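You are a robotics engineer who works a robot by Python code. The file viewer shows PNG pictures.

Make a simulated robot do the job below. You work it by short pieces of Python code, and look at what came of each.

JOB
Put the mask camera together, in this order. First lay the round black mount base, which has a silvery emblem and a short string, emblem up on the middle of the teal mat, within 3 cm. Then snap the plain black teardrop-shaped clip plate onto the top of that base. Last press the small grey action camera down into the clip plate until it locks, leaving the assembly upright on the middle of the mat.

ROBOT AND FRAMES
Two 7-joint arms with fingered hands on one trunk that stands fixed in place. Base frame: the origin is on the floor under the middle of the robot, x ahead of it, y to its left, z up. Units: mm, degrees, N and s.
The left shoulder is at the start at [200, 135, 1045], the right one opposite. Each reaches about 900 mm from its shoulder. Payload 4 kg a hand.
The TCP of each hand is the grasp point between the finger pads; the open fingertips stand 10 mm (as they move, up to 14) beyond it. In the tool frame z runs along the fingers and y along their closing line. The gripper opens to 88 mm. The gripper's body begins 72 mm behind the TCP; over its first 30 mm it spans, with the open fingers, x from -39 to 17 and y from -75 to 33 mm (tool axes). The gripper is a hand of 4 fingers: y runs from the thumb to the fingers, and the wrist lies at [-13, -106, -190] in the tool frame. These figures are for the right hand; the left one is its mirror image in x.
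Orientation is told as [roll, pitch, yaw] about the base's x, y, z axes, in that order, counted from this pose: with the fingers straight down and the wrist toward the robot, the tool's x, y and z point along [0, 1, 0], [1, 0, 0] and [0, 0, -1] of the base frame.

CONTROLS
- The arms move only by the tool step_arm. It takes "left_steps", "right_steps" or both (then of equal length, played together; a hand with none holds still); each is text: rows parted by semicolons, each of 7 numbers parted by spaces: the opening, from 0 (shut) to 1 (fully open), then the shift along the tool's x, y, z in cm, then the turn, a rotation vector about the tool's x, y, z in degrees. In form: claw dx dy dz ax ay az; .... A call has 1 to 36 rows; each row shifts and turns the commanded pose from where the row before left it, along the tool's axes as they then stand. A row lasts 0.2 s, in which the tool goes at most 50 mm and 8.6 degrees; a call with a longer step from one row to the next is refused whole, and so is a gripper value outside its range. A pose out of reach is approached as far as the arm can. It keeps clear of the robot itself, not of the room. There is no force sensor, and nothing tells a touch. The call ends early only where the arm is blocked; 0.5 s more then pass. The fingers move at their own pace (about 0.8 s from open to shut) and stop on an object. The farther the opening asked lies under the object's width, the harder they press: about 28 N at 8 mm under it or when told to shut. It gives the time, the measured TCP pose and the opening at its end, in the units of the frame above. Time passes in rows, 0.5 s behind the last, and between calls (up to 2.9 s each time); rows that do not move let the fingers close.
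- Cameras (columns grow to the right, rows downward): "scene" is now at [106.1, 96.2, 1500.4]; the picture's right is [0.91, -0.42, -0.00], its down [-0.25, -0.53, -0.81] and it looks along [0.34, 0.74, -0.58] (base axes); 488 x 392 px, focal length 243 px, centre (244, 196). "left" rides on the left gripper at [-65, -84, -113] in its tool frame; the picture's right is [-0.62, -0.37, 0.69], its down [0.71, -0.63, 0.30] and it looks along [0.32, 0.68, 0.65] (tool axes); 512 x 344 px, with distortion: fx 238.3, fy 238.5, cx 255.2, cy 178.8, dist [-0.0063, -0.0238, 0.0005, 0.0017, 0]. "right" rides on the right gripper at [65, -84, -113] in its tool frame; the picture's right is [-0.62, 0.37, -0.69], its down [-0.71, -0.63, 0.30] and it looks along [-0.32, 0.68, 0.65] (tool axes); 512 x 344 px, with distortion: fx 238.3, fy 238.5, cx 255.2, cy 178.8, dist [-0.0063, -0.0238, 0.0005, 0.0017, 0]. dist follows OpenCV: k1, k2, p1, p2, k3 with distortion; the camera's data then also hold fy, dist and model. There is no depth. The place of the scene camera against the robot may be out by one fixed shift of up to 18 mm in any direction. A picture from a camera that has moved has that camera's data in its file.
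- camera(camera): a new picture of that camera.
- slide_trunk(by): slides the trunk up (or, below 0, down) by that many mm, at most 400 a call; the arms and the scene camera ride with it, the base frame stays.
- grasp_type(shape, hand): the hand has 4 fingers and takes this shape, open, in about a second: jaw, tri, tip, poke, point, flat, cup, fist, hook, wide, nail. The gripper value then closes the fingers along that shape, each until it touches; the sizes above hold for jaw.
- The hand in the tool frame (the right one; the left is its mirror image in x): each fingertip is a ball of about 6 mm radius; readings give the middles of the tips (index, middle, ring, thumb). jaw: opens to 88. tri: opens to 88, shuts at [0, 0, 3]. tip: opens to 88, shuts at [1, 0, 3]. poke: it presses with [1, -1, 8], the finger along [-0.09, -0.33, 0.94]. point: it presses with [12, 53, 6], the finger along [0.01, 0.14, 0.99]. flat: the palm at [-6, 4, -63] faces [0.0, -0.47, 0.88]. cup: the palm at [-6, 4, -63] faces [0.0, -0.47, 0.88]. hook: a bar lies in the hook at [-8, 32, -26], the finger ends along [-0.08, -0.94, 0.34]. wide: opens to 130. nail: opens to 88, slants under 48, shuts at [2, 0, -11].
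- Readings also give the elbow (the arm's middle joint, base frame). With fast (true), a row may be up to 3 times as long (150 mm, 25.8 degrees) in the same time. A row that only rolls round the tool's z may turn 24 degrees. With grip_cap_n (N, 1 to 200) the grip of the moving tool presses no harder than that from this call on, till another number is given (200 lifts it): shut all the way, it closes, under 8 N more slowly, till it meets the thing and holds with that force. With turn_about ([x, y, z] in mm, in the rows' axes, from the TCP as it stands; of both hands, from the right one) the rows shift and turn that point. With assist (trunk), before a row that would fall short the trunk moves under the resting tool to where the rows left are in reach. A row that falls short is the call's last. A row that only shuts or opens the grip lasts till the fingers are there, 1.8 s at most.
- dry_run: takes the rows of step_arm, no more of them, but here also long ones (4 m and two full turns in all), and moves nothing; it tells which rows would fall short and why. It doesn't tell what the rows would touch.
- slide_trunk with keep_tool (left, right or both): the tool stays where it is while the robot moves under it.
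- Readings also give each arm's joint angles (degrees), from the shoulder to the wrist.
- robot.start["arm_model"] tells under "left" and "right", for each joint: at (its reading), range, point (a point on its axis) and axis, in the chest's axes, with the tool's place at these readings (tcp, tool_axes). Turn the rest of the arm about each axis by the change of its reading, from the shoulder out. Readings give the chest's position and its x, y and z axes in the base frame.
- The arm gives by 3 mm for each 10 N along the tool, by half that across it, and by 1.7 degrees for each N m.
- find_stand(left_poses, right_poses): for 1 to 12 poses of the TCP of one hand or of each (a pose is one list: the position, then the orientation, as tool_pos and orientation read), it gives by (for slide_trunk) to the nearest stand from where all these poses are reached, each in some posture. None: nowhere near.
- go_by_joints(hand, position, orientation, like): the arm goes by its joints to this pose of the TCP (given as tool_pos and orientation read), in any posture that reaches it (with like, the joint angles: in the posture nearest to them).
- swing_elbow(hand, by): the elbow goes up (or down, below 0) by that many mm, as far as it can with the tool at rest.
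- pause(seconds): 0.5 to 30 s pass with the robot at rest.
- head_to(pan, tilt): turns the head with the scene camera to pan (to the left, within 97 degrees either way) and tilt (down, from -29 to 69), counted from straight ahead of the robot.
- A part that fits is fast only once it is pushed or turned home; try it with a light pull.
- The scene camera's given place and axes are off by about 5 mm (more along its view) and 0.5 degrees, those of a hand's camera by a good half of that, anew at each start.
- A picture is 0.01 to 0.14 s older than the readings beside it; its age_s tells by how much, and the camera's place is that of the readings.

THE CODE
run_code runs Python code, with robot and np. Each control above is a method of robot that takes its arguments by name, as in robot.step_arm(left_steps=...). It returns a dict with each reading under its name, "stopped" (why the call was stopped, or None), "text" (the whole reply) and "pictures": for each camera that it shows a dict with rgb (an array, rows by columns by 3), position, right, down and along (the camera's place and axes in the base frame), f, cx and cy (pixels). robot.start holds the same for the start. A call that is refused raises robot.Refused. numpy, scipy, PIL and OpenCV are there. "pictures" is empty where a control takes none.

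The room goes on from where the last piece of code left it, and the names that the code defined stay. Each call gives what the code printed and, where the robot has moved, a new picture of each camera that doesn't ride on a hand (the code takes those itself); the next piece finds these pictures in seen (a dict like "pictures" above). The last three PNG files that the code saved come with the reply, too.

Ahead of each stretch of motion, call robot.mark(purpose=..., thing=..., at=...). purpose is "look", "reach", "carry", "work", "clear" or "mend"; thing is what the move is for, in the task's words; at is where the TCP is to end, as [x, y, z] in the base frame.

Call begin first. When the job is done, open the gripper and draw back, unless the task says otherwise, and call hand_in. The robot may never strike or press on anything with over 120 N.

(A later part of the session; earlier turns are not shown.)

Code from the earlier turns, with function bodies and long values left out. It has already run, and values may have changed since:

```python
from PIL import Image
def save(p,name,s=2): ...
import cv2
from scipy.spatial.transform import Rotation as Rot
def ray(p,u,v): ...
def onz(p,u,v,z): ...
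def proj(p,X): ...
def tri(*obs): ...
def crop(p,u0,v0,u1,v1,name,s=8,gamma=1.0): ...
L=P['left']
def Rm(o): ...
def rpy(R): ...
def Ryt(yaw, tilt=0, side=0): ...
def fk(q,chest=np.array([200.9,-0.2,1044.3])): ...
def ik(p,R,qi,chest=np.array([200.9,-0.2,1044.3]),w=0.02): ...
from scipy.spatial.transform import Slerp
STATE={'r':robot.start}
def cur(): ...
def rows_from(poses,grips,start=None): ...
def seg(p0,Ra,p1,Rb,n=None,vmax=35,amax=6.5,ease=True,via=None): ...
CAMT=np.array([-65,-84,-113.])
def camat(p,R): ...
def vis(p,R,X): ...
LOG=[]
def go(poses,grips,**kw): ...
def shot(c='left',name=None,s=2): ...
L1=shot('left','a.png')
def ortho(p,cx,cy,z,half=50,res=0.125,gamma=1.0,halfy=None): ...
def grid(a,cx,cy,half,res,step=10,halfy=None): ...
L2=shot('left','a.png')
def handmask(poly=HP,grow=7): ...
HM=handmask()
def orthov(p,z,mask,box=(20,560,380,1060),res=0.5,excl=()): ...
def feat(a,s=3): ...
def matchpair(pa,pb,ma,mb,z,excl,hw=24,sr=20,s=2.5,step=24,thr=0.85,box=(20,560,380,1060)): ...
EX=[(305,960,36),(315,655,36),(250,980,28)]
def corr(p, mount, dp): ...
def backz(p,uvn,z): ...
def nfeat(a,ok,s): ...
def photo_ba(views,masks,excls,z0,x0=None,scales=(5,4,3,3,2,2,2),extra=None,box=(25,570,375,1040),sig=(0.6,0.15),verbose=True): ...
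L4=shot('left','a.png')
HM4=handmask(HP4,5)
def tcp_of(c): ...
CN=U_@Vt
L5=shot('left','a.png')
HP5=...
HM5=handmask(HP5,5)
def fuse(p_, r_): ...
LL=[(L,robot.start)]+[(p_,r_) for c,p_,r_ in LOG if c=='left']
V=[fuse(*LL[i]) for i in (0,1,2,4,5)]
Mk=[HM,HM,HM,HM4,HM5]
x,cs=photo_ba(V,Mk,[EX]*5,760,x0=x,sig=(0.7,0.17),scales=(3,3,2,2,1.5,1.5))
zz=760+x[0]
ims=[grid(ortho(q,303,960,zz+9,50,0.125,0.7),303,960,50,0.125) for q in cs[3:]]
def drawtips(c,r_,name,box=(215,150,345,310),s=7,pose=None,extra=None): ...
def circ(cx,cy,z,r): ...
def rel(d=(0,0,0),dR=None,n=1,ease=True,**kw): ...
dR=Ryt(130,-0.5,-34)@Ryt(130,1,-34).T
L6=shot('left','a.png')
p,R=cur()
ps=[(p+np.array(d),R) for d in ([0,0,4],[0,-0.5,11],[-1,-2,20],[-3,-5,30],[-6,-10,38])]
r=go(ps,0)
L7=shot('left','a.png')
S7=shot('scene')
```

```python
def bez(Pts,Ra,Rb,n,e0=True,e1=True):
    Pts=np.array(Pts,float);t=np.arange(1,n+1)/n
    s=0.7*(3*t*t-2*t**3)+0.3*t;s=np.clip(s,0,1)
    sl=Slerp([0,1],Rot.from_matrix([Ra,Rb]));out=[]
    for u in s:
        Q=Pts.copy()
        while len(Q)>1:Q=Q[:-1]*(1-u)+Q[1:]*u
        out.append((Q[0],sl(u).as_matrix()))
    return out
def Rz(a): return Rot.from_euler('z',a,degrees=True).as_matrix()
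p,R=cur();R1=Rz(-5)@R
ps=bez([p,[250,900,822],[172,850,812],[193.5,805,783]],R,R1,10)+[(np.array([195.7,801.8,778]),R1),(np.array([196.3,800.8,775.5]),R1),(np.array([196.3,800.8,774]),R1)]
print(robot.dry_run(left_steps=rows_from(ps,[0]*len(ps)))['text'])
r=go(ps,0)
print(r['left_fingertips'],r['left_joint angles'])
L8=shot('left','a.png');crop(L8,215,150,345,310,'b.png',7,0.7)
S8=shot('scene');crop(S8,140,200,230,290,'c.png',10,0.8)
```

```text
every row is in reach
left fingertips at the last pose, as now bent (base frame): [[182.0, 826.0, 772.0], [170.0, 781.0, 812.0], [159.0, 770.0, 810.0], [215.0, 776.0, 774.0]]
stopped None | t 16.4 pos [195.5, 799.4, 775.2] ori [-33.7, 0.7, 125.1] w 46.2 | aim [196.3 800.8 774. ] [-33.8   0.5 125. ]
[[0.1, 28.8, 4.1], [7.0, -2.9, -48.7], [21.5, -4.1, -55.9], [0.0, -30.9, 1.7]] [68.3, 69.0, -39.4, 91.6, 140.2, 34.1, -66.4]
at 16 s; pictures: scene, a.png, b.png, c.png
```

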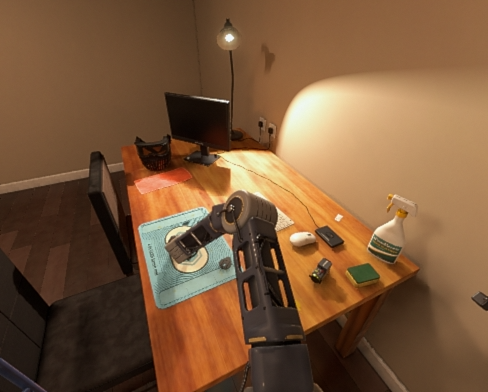

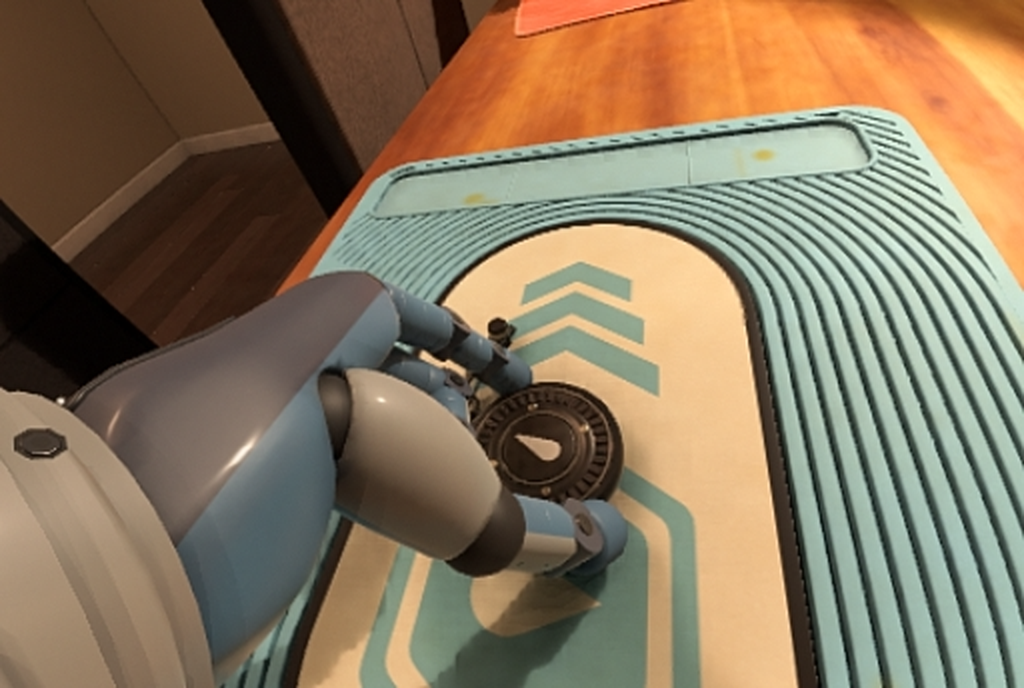

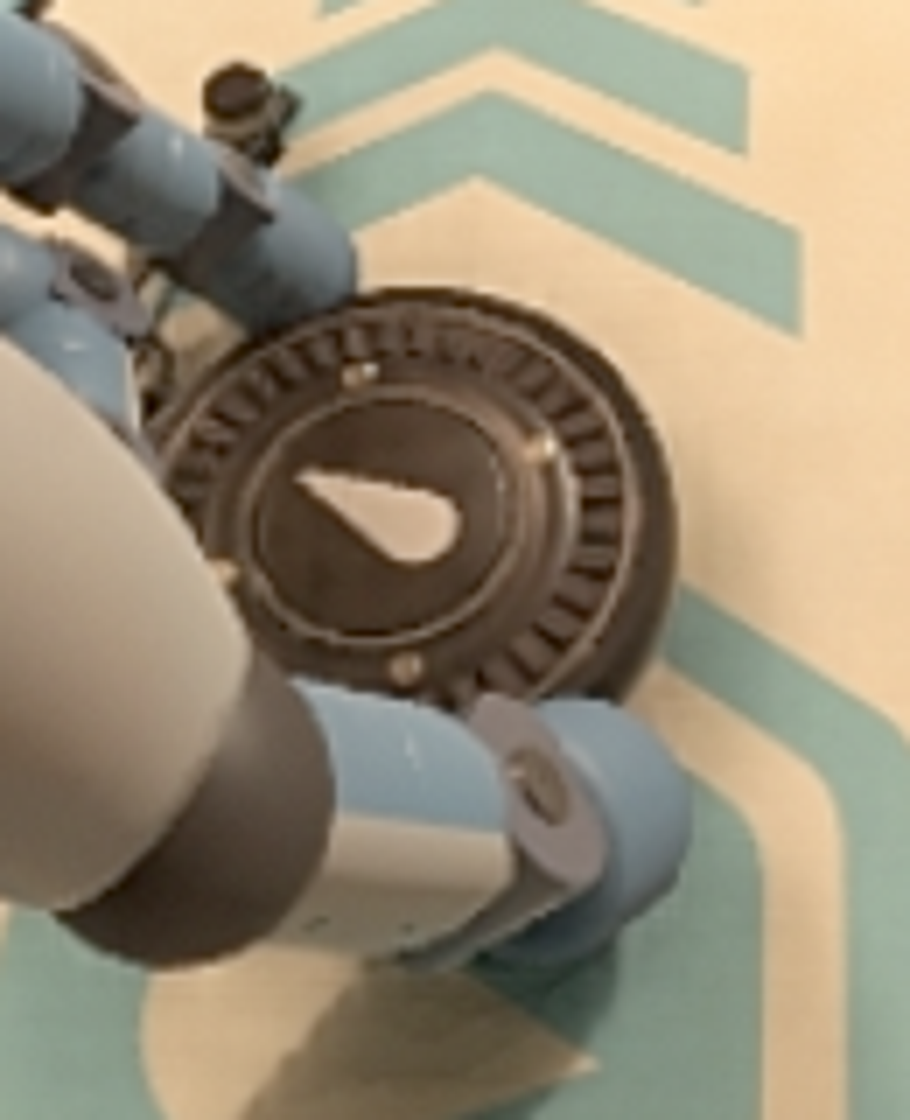

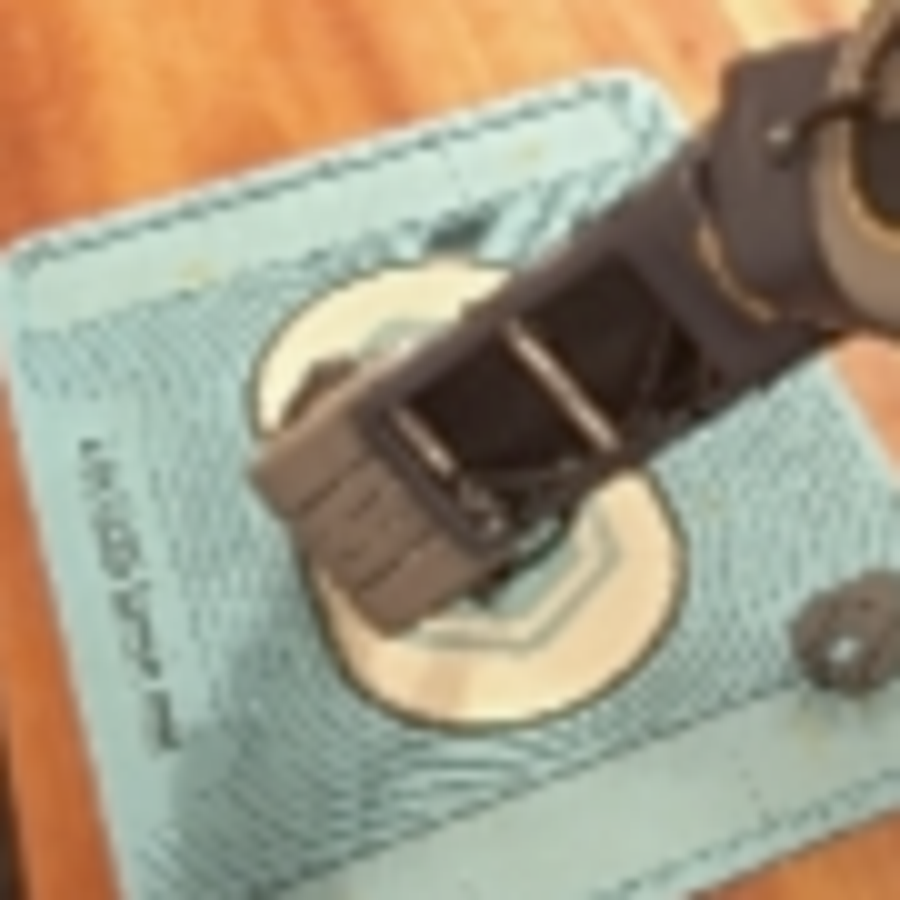

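```python
p,R=cur();pd=p+[0,0,-1.5]
r=go([(pd,R),(pd,R)],0)
robot.mark(purpose='clear',thing='round black mount base',at=[200,790,815])
p,R=cur()
ps=[(p,R)]+[(p+np.array(d),Ryt(125-k*0.5,0,-34+k)) for d,k in (([0,0,5],0),([0,0,15],1),([1,-3,28],4),([3,-8,40],8))]
r=go(ps,0.74)
print(r['left_fingertips'],r['left_joint angles'])
L9=shot('left','a.png');crop(L9,215,150,345,310,'b.png',7,0.7)
```

```text
stopped None | t 16.9 pos [195.5, 799.4, 775.2] ori [-33.7, 0.7, 125.1] w 46.2 | aim [195.5 799.4 773.7] [-33.7   0.7 125.1]
stopped None | t 19.0 pos [197.9, 792.9, 814.1] ori [-25.9, -0.2, 121.0] w 68.1 | aim [198.5 791.4 815.2] [-26.   0. 121.]
[[0.8, 39.1, 4.3], [7.1, -3.1, -40.2], [21.5, -6.0, -45.9], [0.3, -39.7, 2.4]] [67.4, 61.7, -38.9, 93.2, 126.8, 27.4, -64.8]
at 19 s; pictures: scene, a.png, b.png
```

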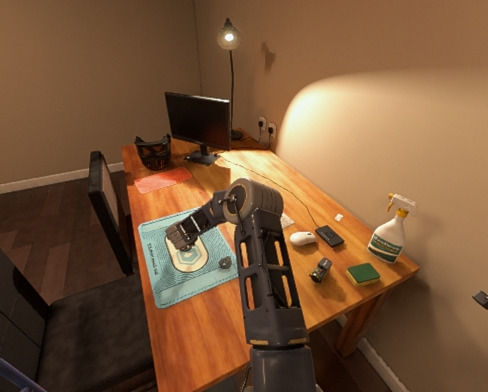

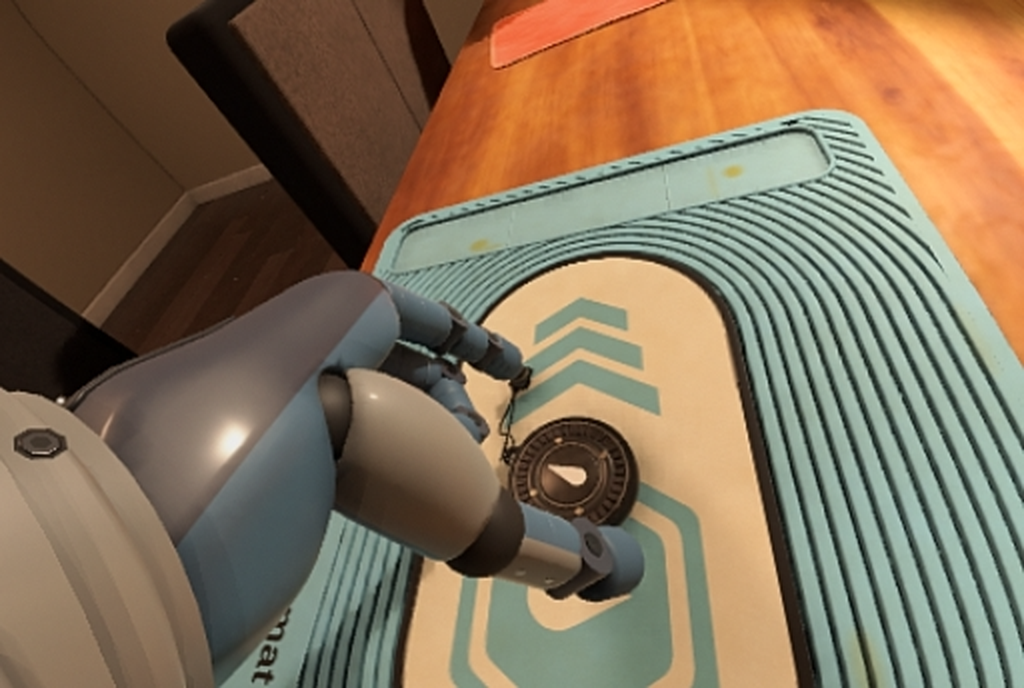

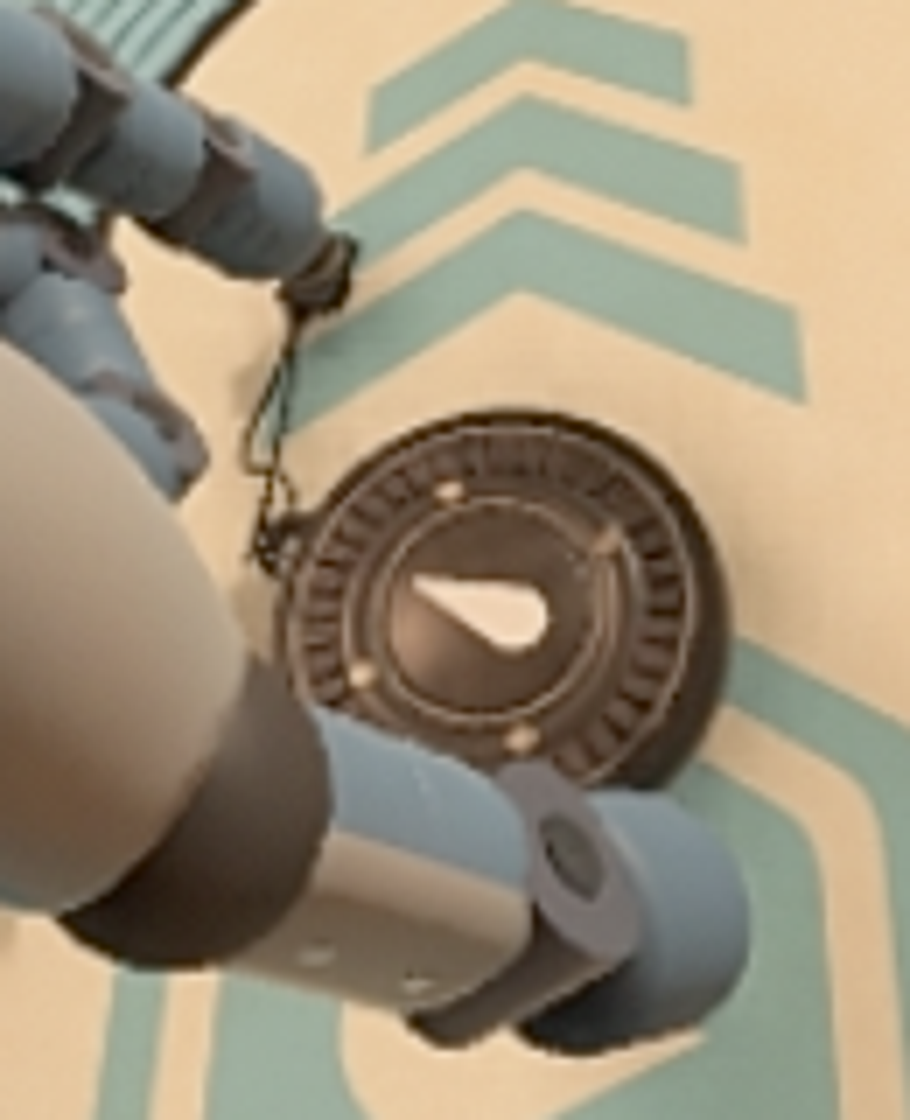

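```python
robot.mark(purpose='reach',thing='teardrop clip plate',at=[311,652,776])
p,R=cur();R1=Ryt(133)
ps=bez([p,[215,765,835],[270,700,840],[295,672,825]],R,R1,8)
print(robot.dry_run(left_steps=rows_from(ps,[0.74]*len(ps)))['text'])
r=go(ps,0.76)
print(r['left_fingertips'],r['left_joint angles'])
L10=shot('left','a.png')
u,v=proj(L10,[311,652,772])[0].astype(int);crop(L10,u-50,v-50,u+50,v+50,'b.png',10,0.55)
S10=shot('scene','c.png',3)
```

```text
every row is in reach
left fingertips at the last pose, as now bent (base frame): [[270.0, 700.0, 821.0], [293.0, 665.0, 865.0], [285.0, 653.0, 871.0], [324.0, 642.0, 822.0]]
stopped None | t 21.6 pos [296.7, 672.0, 825.9] ori [-0.3, 0.3, 132.9] w 68.1 | aim [295. 672. 825.] [  0.   0. 133.]
[[0.8, 39.1, 4.3], [7.1, -3.1, -40.2], [21.5, -6.0, -45.9], [0.3, -39.7, 2.4]] [60.2, 46.1, -14.3, 104.1, 119.6, -25.6, -61.4]
at 22 s; pictures: scene, a.png, b.png, c.png
```

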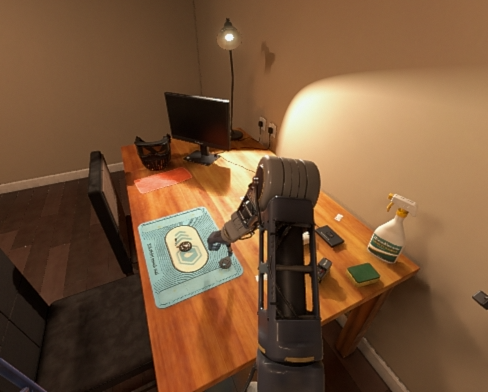

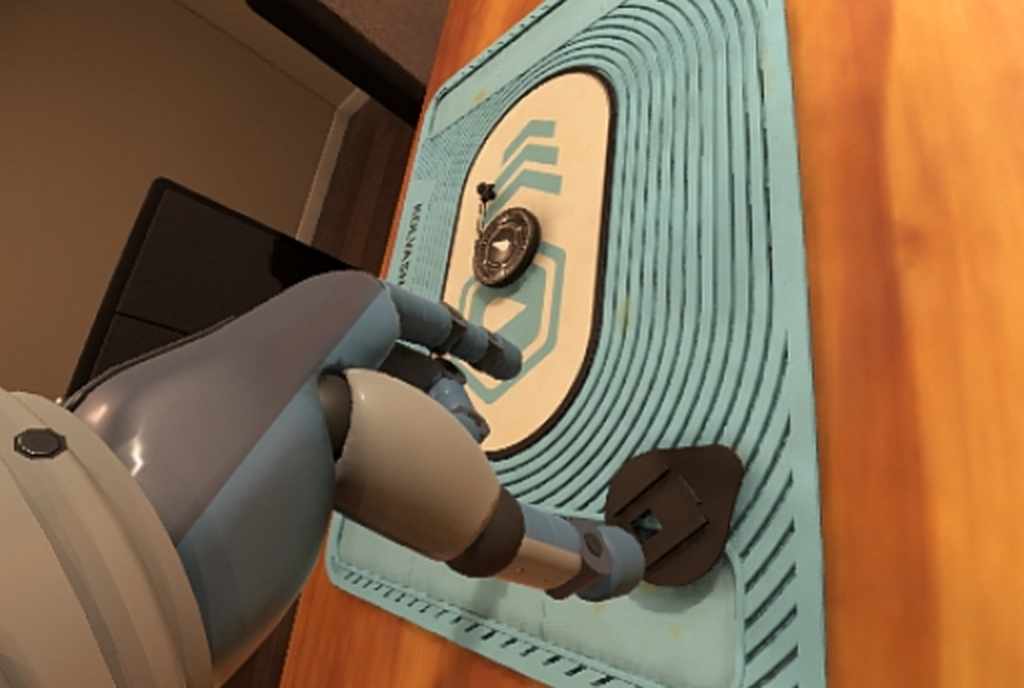

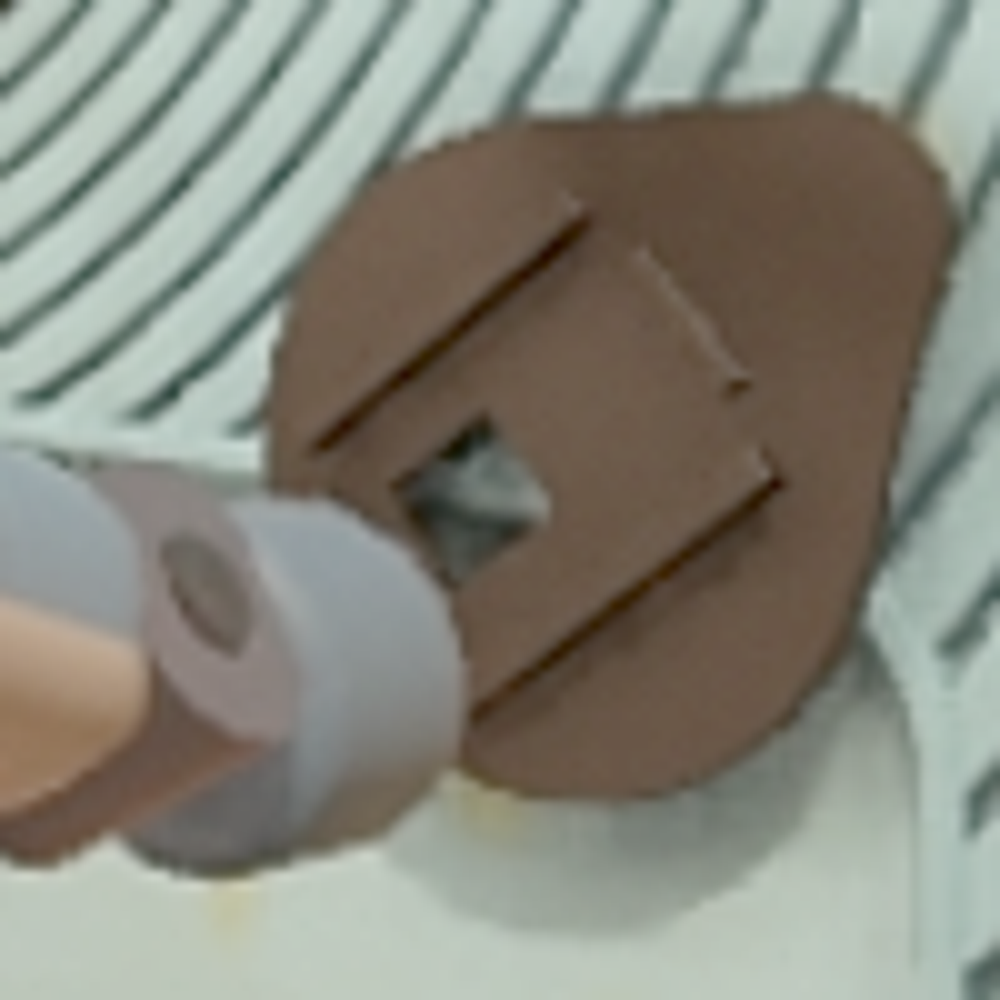

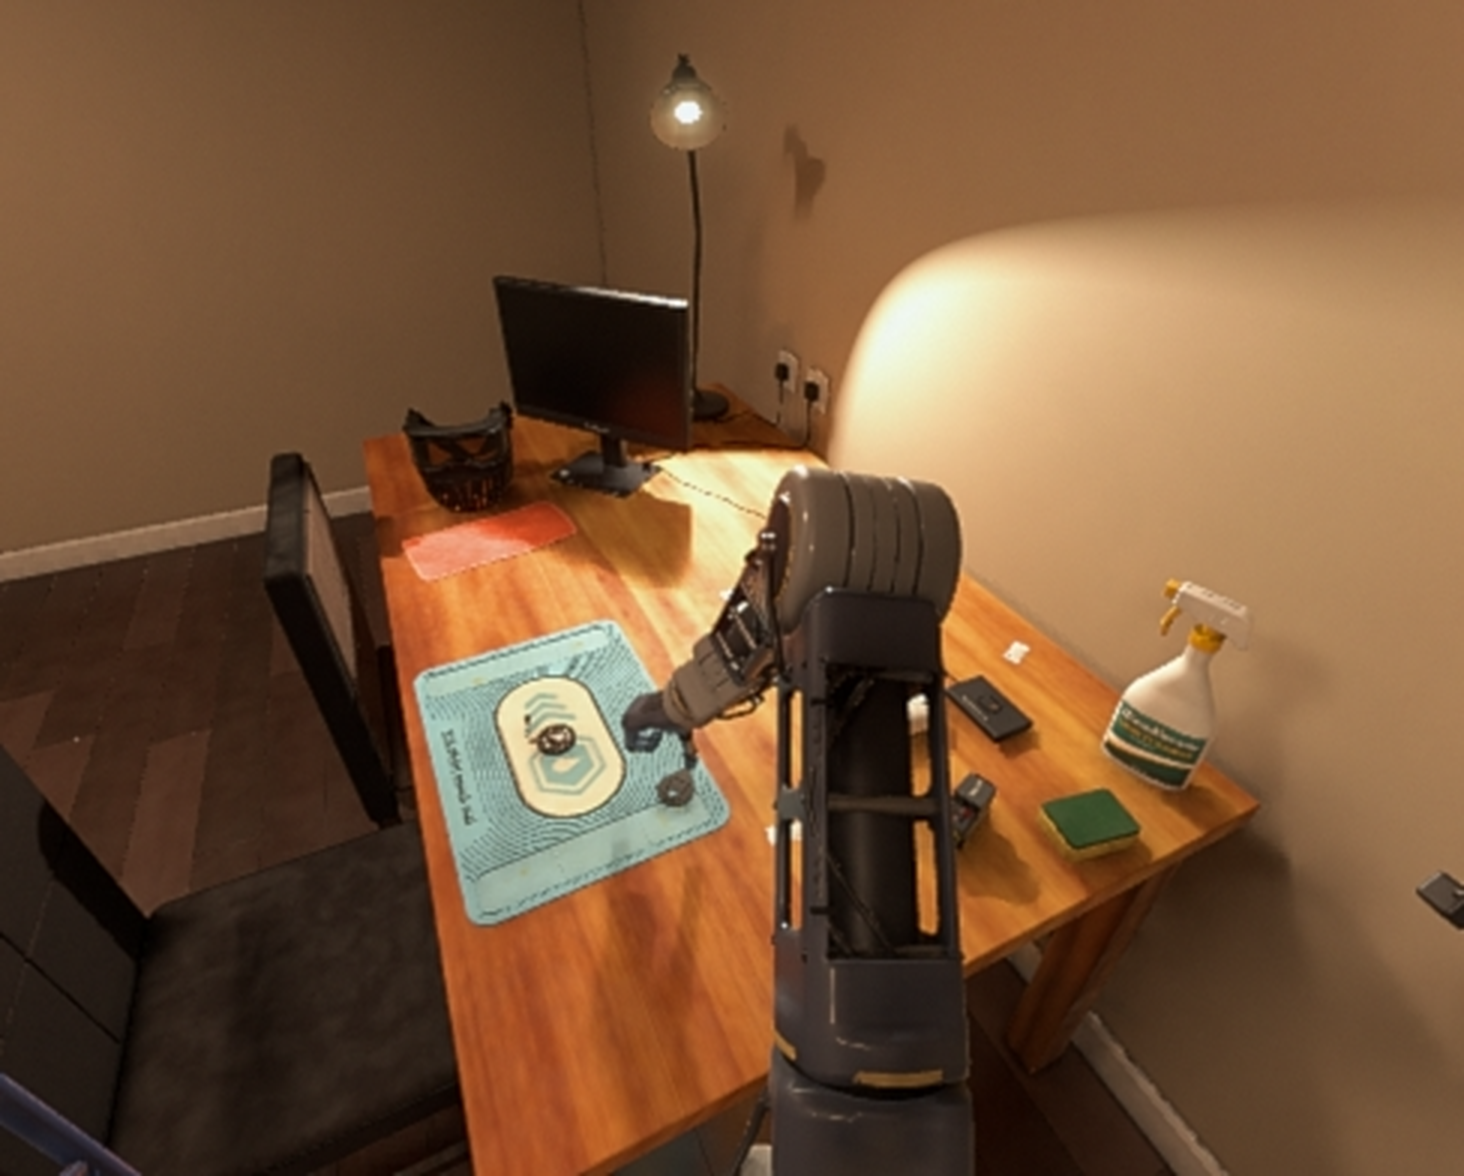

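```python
def rec(p_):
    for c,q,r_ in LOG:
        if q is p_: return fuse(q,r_)
def rd(p_):
    for c,q,r_ in LOG:
        if q is p_: return r_
HP8=np.array([(0,390),(75,400),(140,355),(235,318),(320,272),(370,272),(460,310),(535,360),(520,390),(600,490),(630,520),(625,565),(550,580),(470,578),(335,505),(310,580),(215,680),(0,688)],np.float32)/2
HM8=handmask(HP8,5)
EXB=[(198,802,40),(315,655,36),(172,840,28)]
V=[fuse(L,robot.start)]+[rec(q) for q in (L1,L2,L4,L5,L8,L9,L10)];Mk=[HM,HM,HM,HM4,HM5,HM8,HM5,HM5];Ex=[EX]*5+[EXB]*3
x,cs=photo_ba(V,Mk,Ex,760,x0=x,sig=(0.7,0.17),scales=(4,4,3,3,2,2,1.5,1.5))
print(x[7:].reshape(-1,6).round(2).tolist())
zz=760+x[0]
ims=[grid(ortho(q,200,800,zz,200,0.8,halfy=260),200,800,200,0.8,50,halfy=260) for q in cs[5:]]
Image.fromarray(np.hstack(ims)).save('a.png')
ims=[grid(ortho(q,312,655,zz+10,45,0.125,0.5),312,655,45,0.125) for q in (cs[1],cs[7])]
Image.fromarray(np.hstack(ims)).save('b.png')
ims=[grid(ortho(q,198,805,zz+9,45,0.125,0.7),198,805,45,0.125) for q in (cs[6],cs[7])]
Image.fromarray(np.hstack(ims)).save('c.png')
```

```text
z 758.6 mount [1.16, -0.91, -4.47, 0.06, -0.22, -0.09] sd [0.9, 0.51, 0.5, 0.66, 0.06, 0.06, 0.06] [(1, 0, 2667, 0.96), (2, 0, 2128, 0.92), (2, 1, 2259, 0.95), (3, 0, 691, 0.81), (3, 2, 1014, 0.91), (4, 0, 687, 0.8), (4, 2, 1087, 0.92), (4, 3, 899, 0.97), (5, 0, 2138, 0.87), (5, 1, 2701, 0.92), (5, 2, 3923, 0.94), (5, 3, 1140, 0.89), (5, 4, 1128, 0.89), (6, 0, 2322, 0.9), (6, 1, 2980, 0.93), (6, 2, 4191, 0.96), (6, 3, 1144, 0.92), (6, 4, 1136, 0.91), (6, 5, 7050, 0.98), (7, 0, 2431, 0.92), (7, 1, 5096, 0.91), (7, 2, 3468, 0.93), (7, 3, 350, 0.9), (7, 4, 380, 0.87), (7, 5, 5591, 0.92), (7, 6, 5310, 0.93)]
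[[-1.22, -3.62, 2.72, 0.2, -0.19, 0.14], [1.61, -1.66, 3.37, 0.32, 0.21, 0.36], [1.7, 2.55, 2.43, 0.05, 0.29, 0.12], [0.98, 3.5, -2.02, 0.5, -0.33, -0.22], [1.67, 2.8, -3.59, 0.42, -0.21, -0.27], [-2.55, -1.77, -2.62, -0.1, 0.03, 0.04], [-1.45, -1.73, -0.34, -0.07, 0.08, 0.05], [2.03, -5.18, 0.06, 0.0, -0.09, -0.08]]
at 22 s; pictures: a.png, b.png, c.png
```

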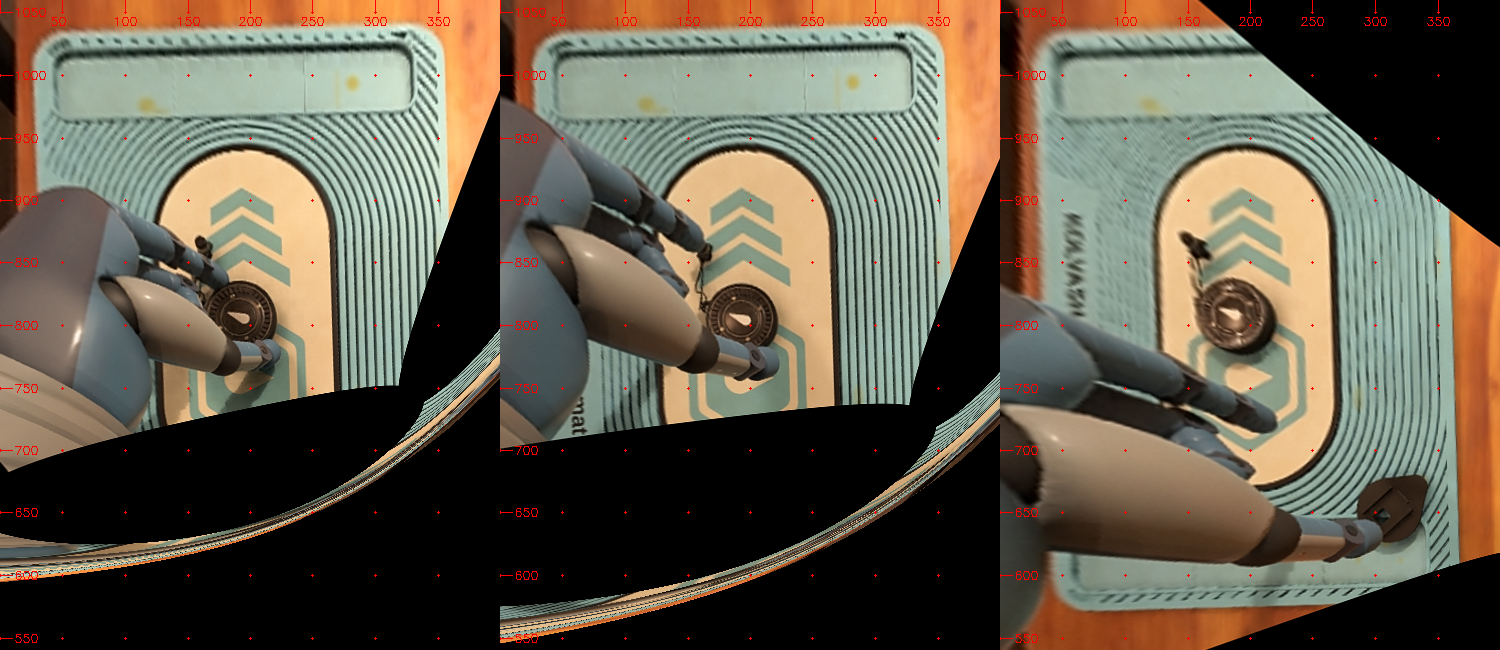

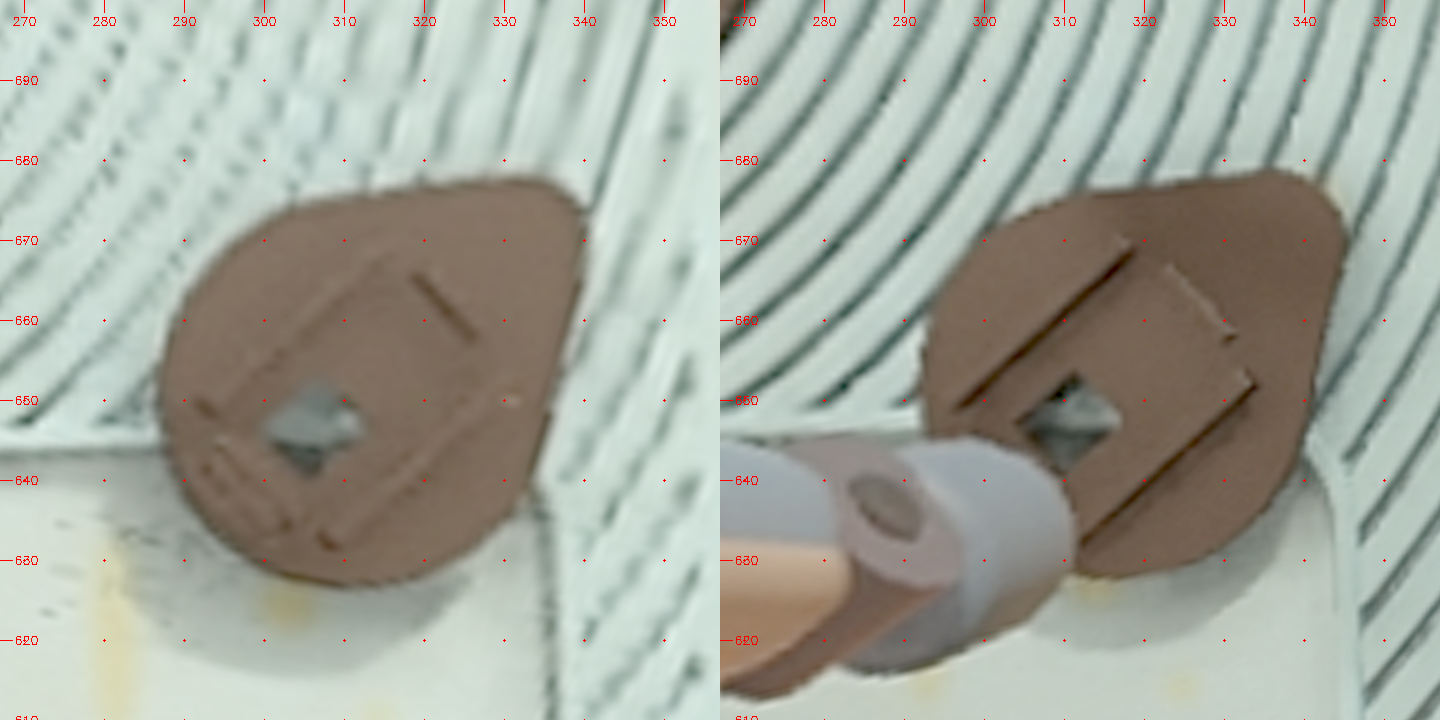

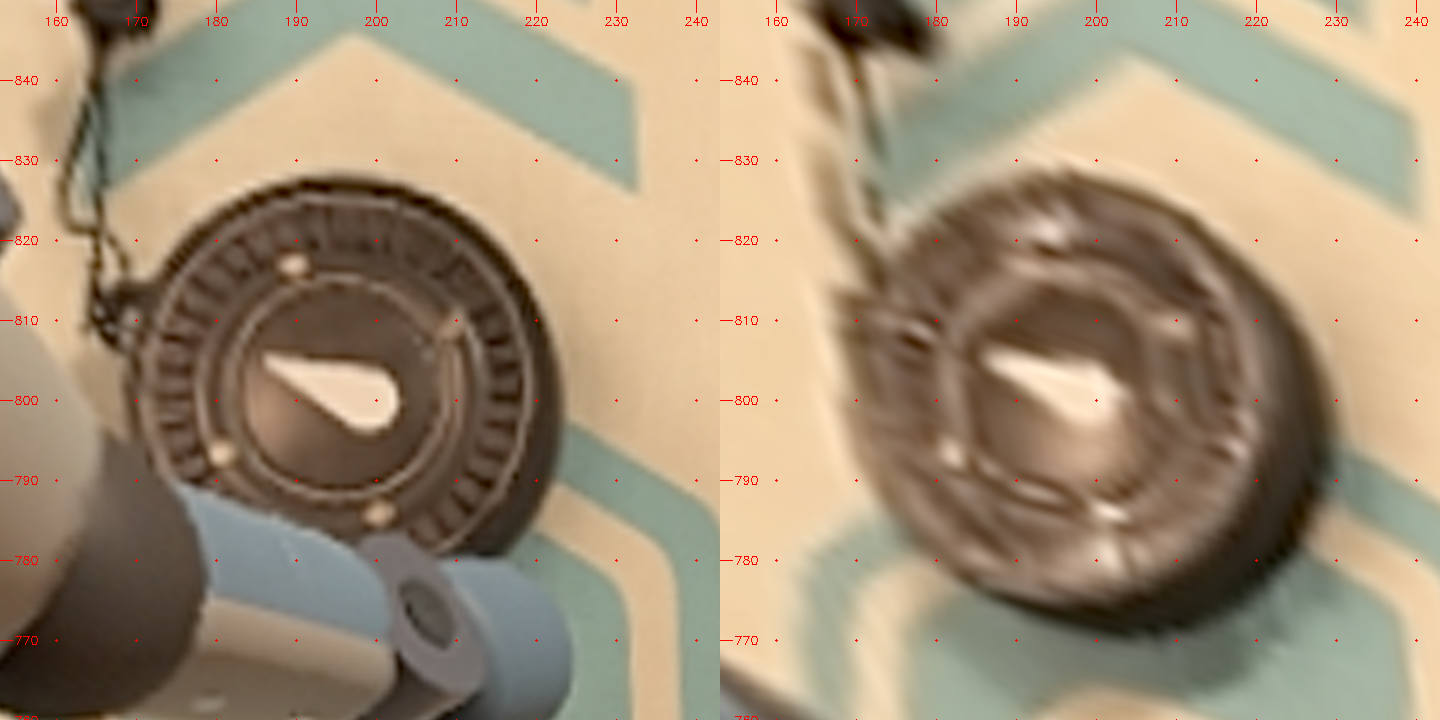

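```python
def photo_ba(views,masks,excls,z0,x0=None,scales=(5,4,3,3,2,2,2),extra=None,box=(25,570,375,1040),sig=(0.6,0.15),verbose=True,down=60):
    n=len(views);x=np.zeros(7+6*n) if x0 is None else np.r_[x0,np.zeros(7+6*n-len(x0))]
    pri=np.r_[1/30,1/3,1/3,1/5,[1/0.3]*3,([1/sig[0]]*3+[1/sig[1]]*3)*n]
    cam=lambda x,i:corr(views[i],x[1:7],x[7+6*i:13+6*i])
    for s in scales:
        F=[];G=[];Dm=[];OK=[];IDX=[]
        for i in range(n):
            c=cam(x,i);A,ok,X,Y=orthov(c,z0+x[0],masks[i],box=box,res=0.5,excl=excls[i])
            f=nfeat(A,ok,s/0.5);ok=cv2.erode(ok.astype(np.uint8),np.ones((int(6*s)+1,)*2,np.uint8))>0
            gy,gx=np.gradient(f,-0.5,0.5,axis=(0,1))
            sl=(slice(None,None,6),slice(None,None,6))
            W=np.stack([X[sl].ravel(),Y[sl].ravel(),np.full(X[sl].size,z0+x[0])],1)
            D=W-c['position'];uvn=np.stack([D@c['right'],D@c['down']],1)/(D@c['along'])[:,None]
            idx=list(range(7))+list(range(7+6*i,13+6*i));d=np.zeros((len(W),2,13))
            for kk,k in enumerate(idx):
                xx=x.copy();xx[k]+=1e-3;d[:,:,kk]=((backz(cam(xx,i),uvn,z0+xx[0])-W)/1e-3)[:,:2]
            F.append(f[sl].reshape(-1,2));G.append(np.stack([gx[sl].reshape(-1,2),gy[sl].reshape(-1,2)],2));Dm.append(d);OK.append(ok[sl].ravel());IDX.append(idx)
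        H=np.diag(pri**2);g=pri**2*x;info=[]
        for a in range(n):
            for b in range(a):
                m=OK[a]&OK[b]
                if m.sum()<100: continue
                ka=np.sqrt(np.sqrt((F[b][m]**2).sum(0)/(F[a][m]**2).sum(0)));kb=1/ka
                r=(ka*F[a][m]-kb*F[b][m]).ravel();gm=(ka[:,None]*G[a][m]+kb[:,None]*G[b][m])/2
                j=np.zeros((len(r),len(x)))
                j[:,IDX[a]]-=(gm@Dm[a][m]).reshape(-1,13);j[:,IDX[b]]+=(gm@Dm[b][m]).reshape(-1,13)
                sd=1.48*np.median(abs(r))+1e-3;w=1/(1+(r/(3*sd))**2)/(sd**2)/down
                H+=j.T@(j*w[:,None]);g+=j.T@(w*r);info.append(round(float(np.corrcoef(F[a][m].ravel(),F[b][m].ravel())[0,1]),2))
        if extra is not None:
            r=extra(x);j=np.stack([(extra(x+1e-3*np.eye(len(x))[k])-r)/1e-3 for k in range(len(x))],1);H+=j.T@j;g+=j.T@r
        x=x-np.linalg.solve(H,g)
    if verbose: print('z',round(z0+x[0],1),'mount',np.round(x[1:7],2).tolist(),'sd',np.sqrt(np.diag(np.linalg.inv(H)))[:7].round(2).tolist(),info)
    return x,[cam(x,i) for i in range(n)]
import warnings;warnings.simplefilter('ignore')
x,cs=photo_ba(V,Mk,Ex,760,x0=x,sig=(0.7,0.17),scales=(3,3,2,2,1.5,1.5,1.5))
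for row in x[7:].reshape(-1,6): print(row.round(2).tolist())
zz=760+x[0]
for c in cs: print(*[np.round(v,1) for v in (tcp_of(c)[0],rpy(tcp_of(c)[1]))])
ims=[grid(ortho(q,312,655,zz+7,45,0.125,0.5),312,655,45,0.125) for q in (cs[1],cs[7])]
Image.fromarray(np.hstack(ims)).save('b.png')
ims=[grid(ortho(q,198,805,zz+9,45,0.125,0.7),198,805,45,0.125) for q in (cs[6],cs[7])]
Image.fromarray(np.hstack(ims)).save('c.png')
drawtips(cs[5],rd(L8),'a.png')
```

```text
z 764.2 mount [-3.63, 1.19, -1.64, -0.2, 0.1, -0.16] sd [1.37, 0.81, 0.63, 1.09, 0.09, 0.09, 0.1] [0.95, 0.93, 0.95, 0.86, 0.96, 0.84, 0.93, 0.98, 0.9, 0.93, 0.96, 0.92, 0.89, 0.91, 0.94, 0.97, 0.94, 0.91, 0.98, 0.92, 0.92, 0.93, 0.92, 0.85, 0.88, 0.91]
[-0.17, -0.39, 0.04, 0.13, -0.1, -0.04]
[0.25, 0.41, 0.19, -0.0, -0.09, -0.05]
[-0.23, 0.08, -0.17, -0.03, -0.14, 0.01]
[-0.02, 0.26, -0.16, 0.18, -0.07, 0.06]
[0.44, -0.46, -0.62, 0.09, -0.09, 0.05]
[-0.21, -0.33, 0.09, -0.17, 0.01, -0.02]
[0.24, -0.24, 0.28, -0.13, -0.03, -0.03]
[-0.31, 0.67, 0.35, -0.23, 0.03, -0.01]
[209.3 533.2 989.5] [ 0.1 -0.   0. ]
[242.5 687.  939.4] [ 0.7 -2.1 33.1]
[278.7 840.6 886.1] [-0.1 -8.7 67. ]
[305.5 957.4 804.4] [-34.6  -1.2 130.1]
[303.2 957.  775. ] [-33.8  -0.9 130. ]
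[195.1 800.  775.2] [-33.5   0.9 125.1]
[197.7 792.4 813.6] [-25.9  -0.  121. ]
[296.  671.7 825.8] [ -0.    0.6 132.9]
at 22 s; pictures: b.png, c.png, a.png
```

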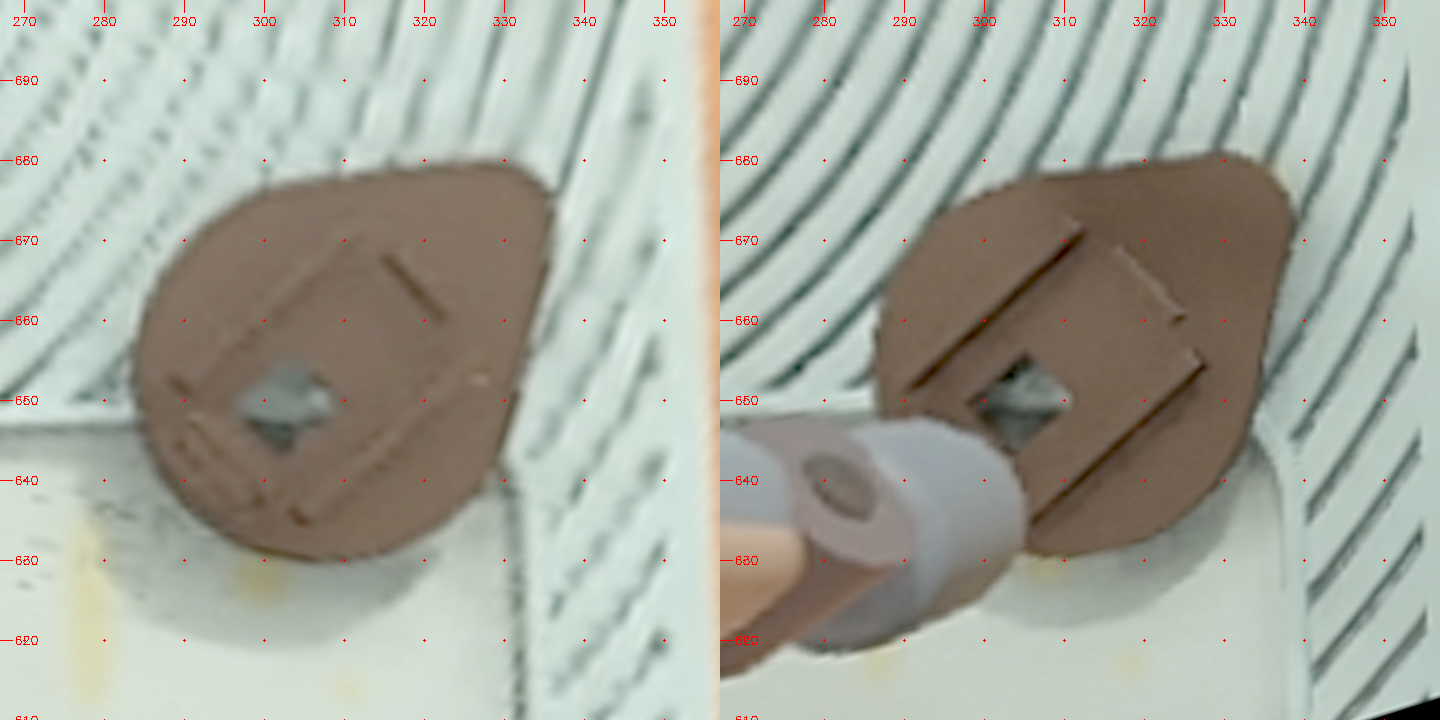

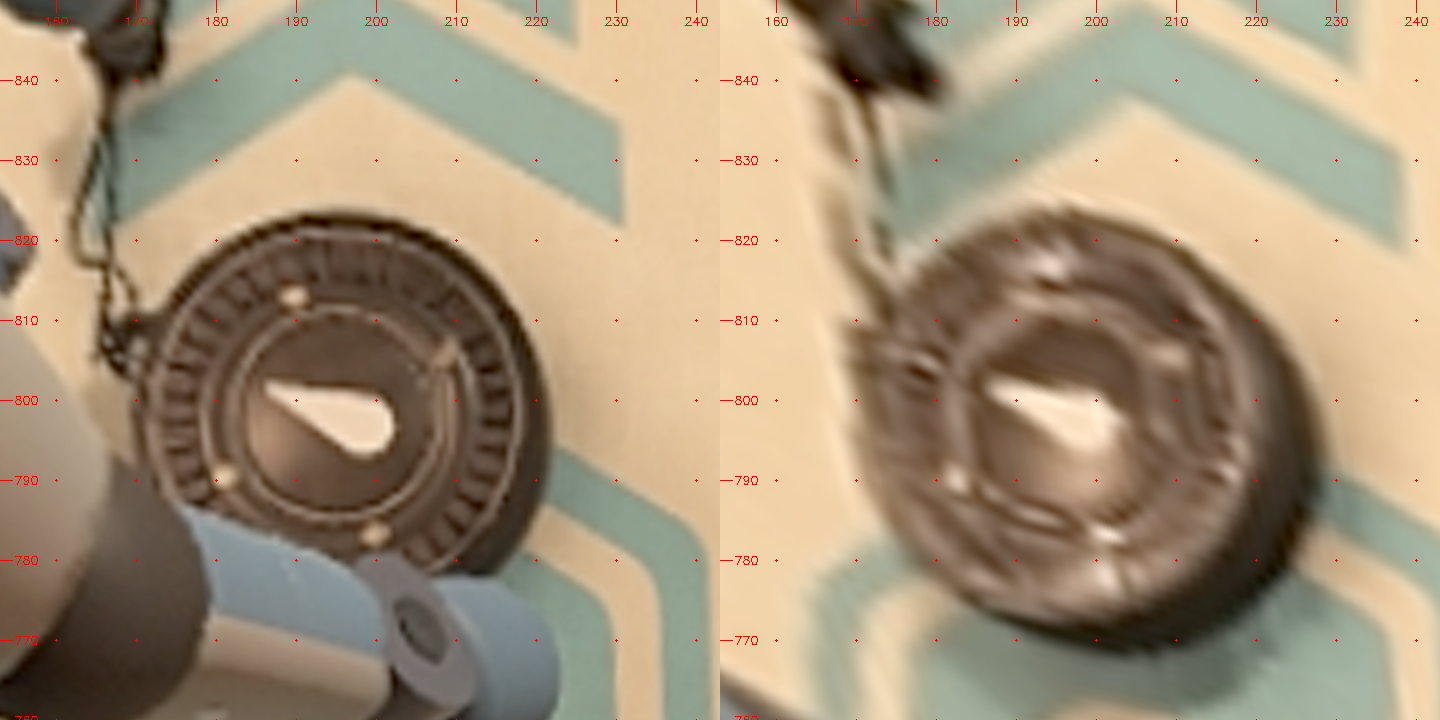

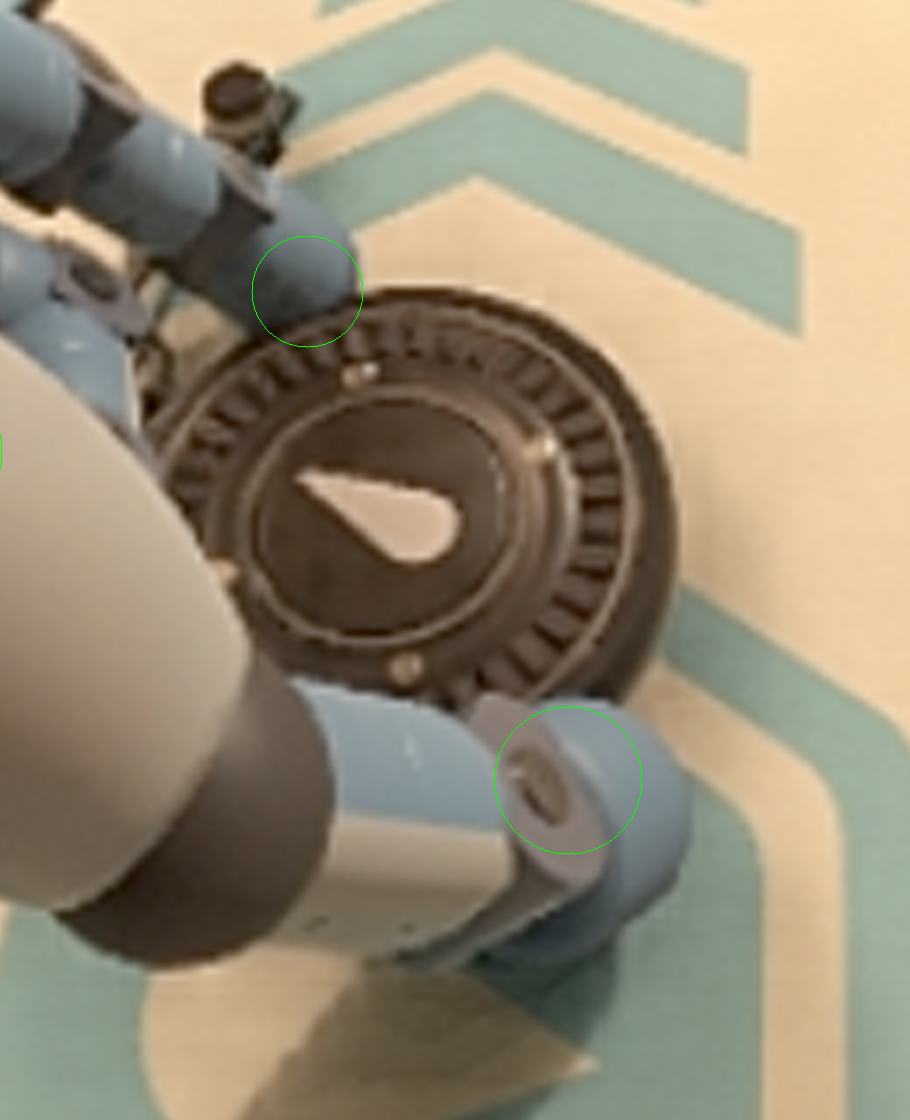

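```python
TRUE=tcp_of(cs[7])
def goto_true(ps,grips,true,**kw):
    if np.isscalar(grips): grips=[grips]*len(ps)
    r=robot.step_arm(left_steps=rows_from(ps,grips,start=true),**kw);STATE['r']=r
    print('stopped',r['stopped'],'| t',r['time'],'pos',r['left_tool_pos'],'ori',r['left_orientation'],'w',r['left_width'],'| aim',np.round(ps[-1][0],1),rpy(ps[-1][1]))
    print(r['left_fingertips'],r['left_joint angles'])
    return r
RP=Ryt(132.3,1.0)
ps=bez([TRUE[0],[304,660,812],[308.2,655,800],[308.2,655,780]],TRUE[1],RP,5)+[(np.array([308.2,655,z]),RP) for z in (776,773.5,772.8)]
r=goto_true(ps,0.68,TRUE)
L11=shot('left','a.png');crop(L11,215,150,345,310,'b.png',7,0.6)
```

```text
stopped None | t 23.7 pos [308.3, 656.3, 774.8] ori [-0.3, -1.1, 132.4] w 61.6 | aim [308.2 655.  772.8] [  0.   -1.  132.3]
[[0.8, 36.4, 2.8], [7.1, -3.1, -40.2], [21.3, -5.8, -47.0], [0.4, -36.7, 2.8]] [51.2, 54.0, -22.8, 105.6, 114.3, -18.7, -47.9]
at 24 s; pictures: scene, a.png, b.png
```

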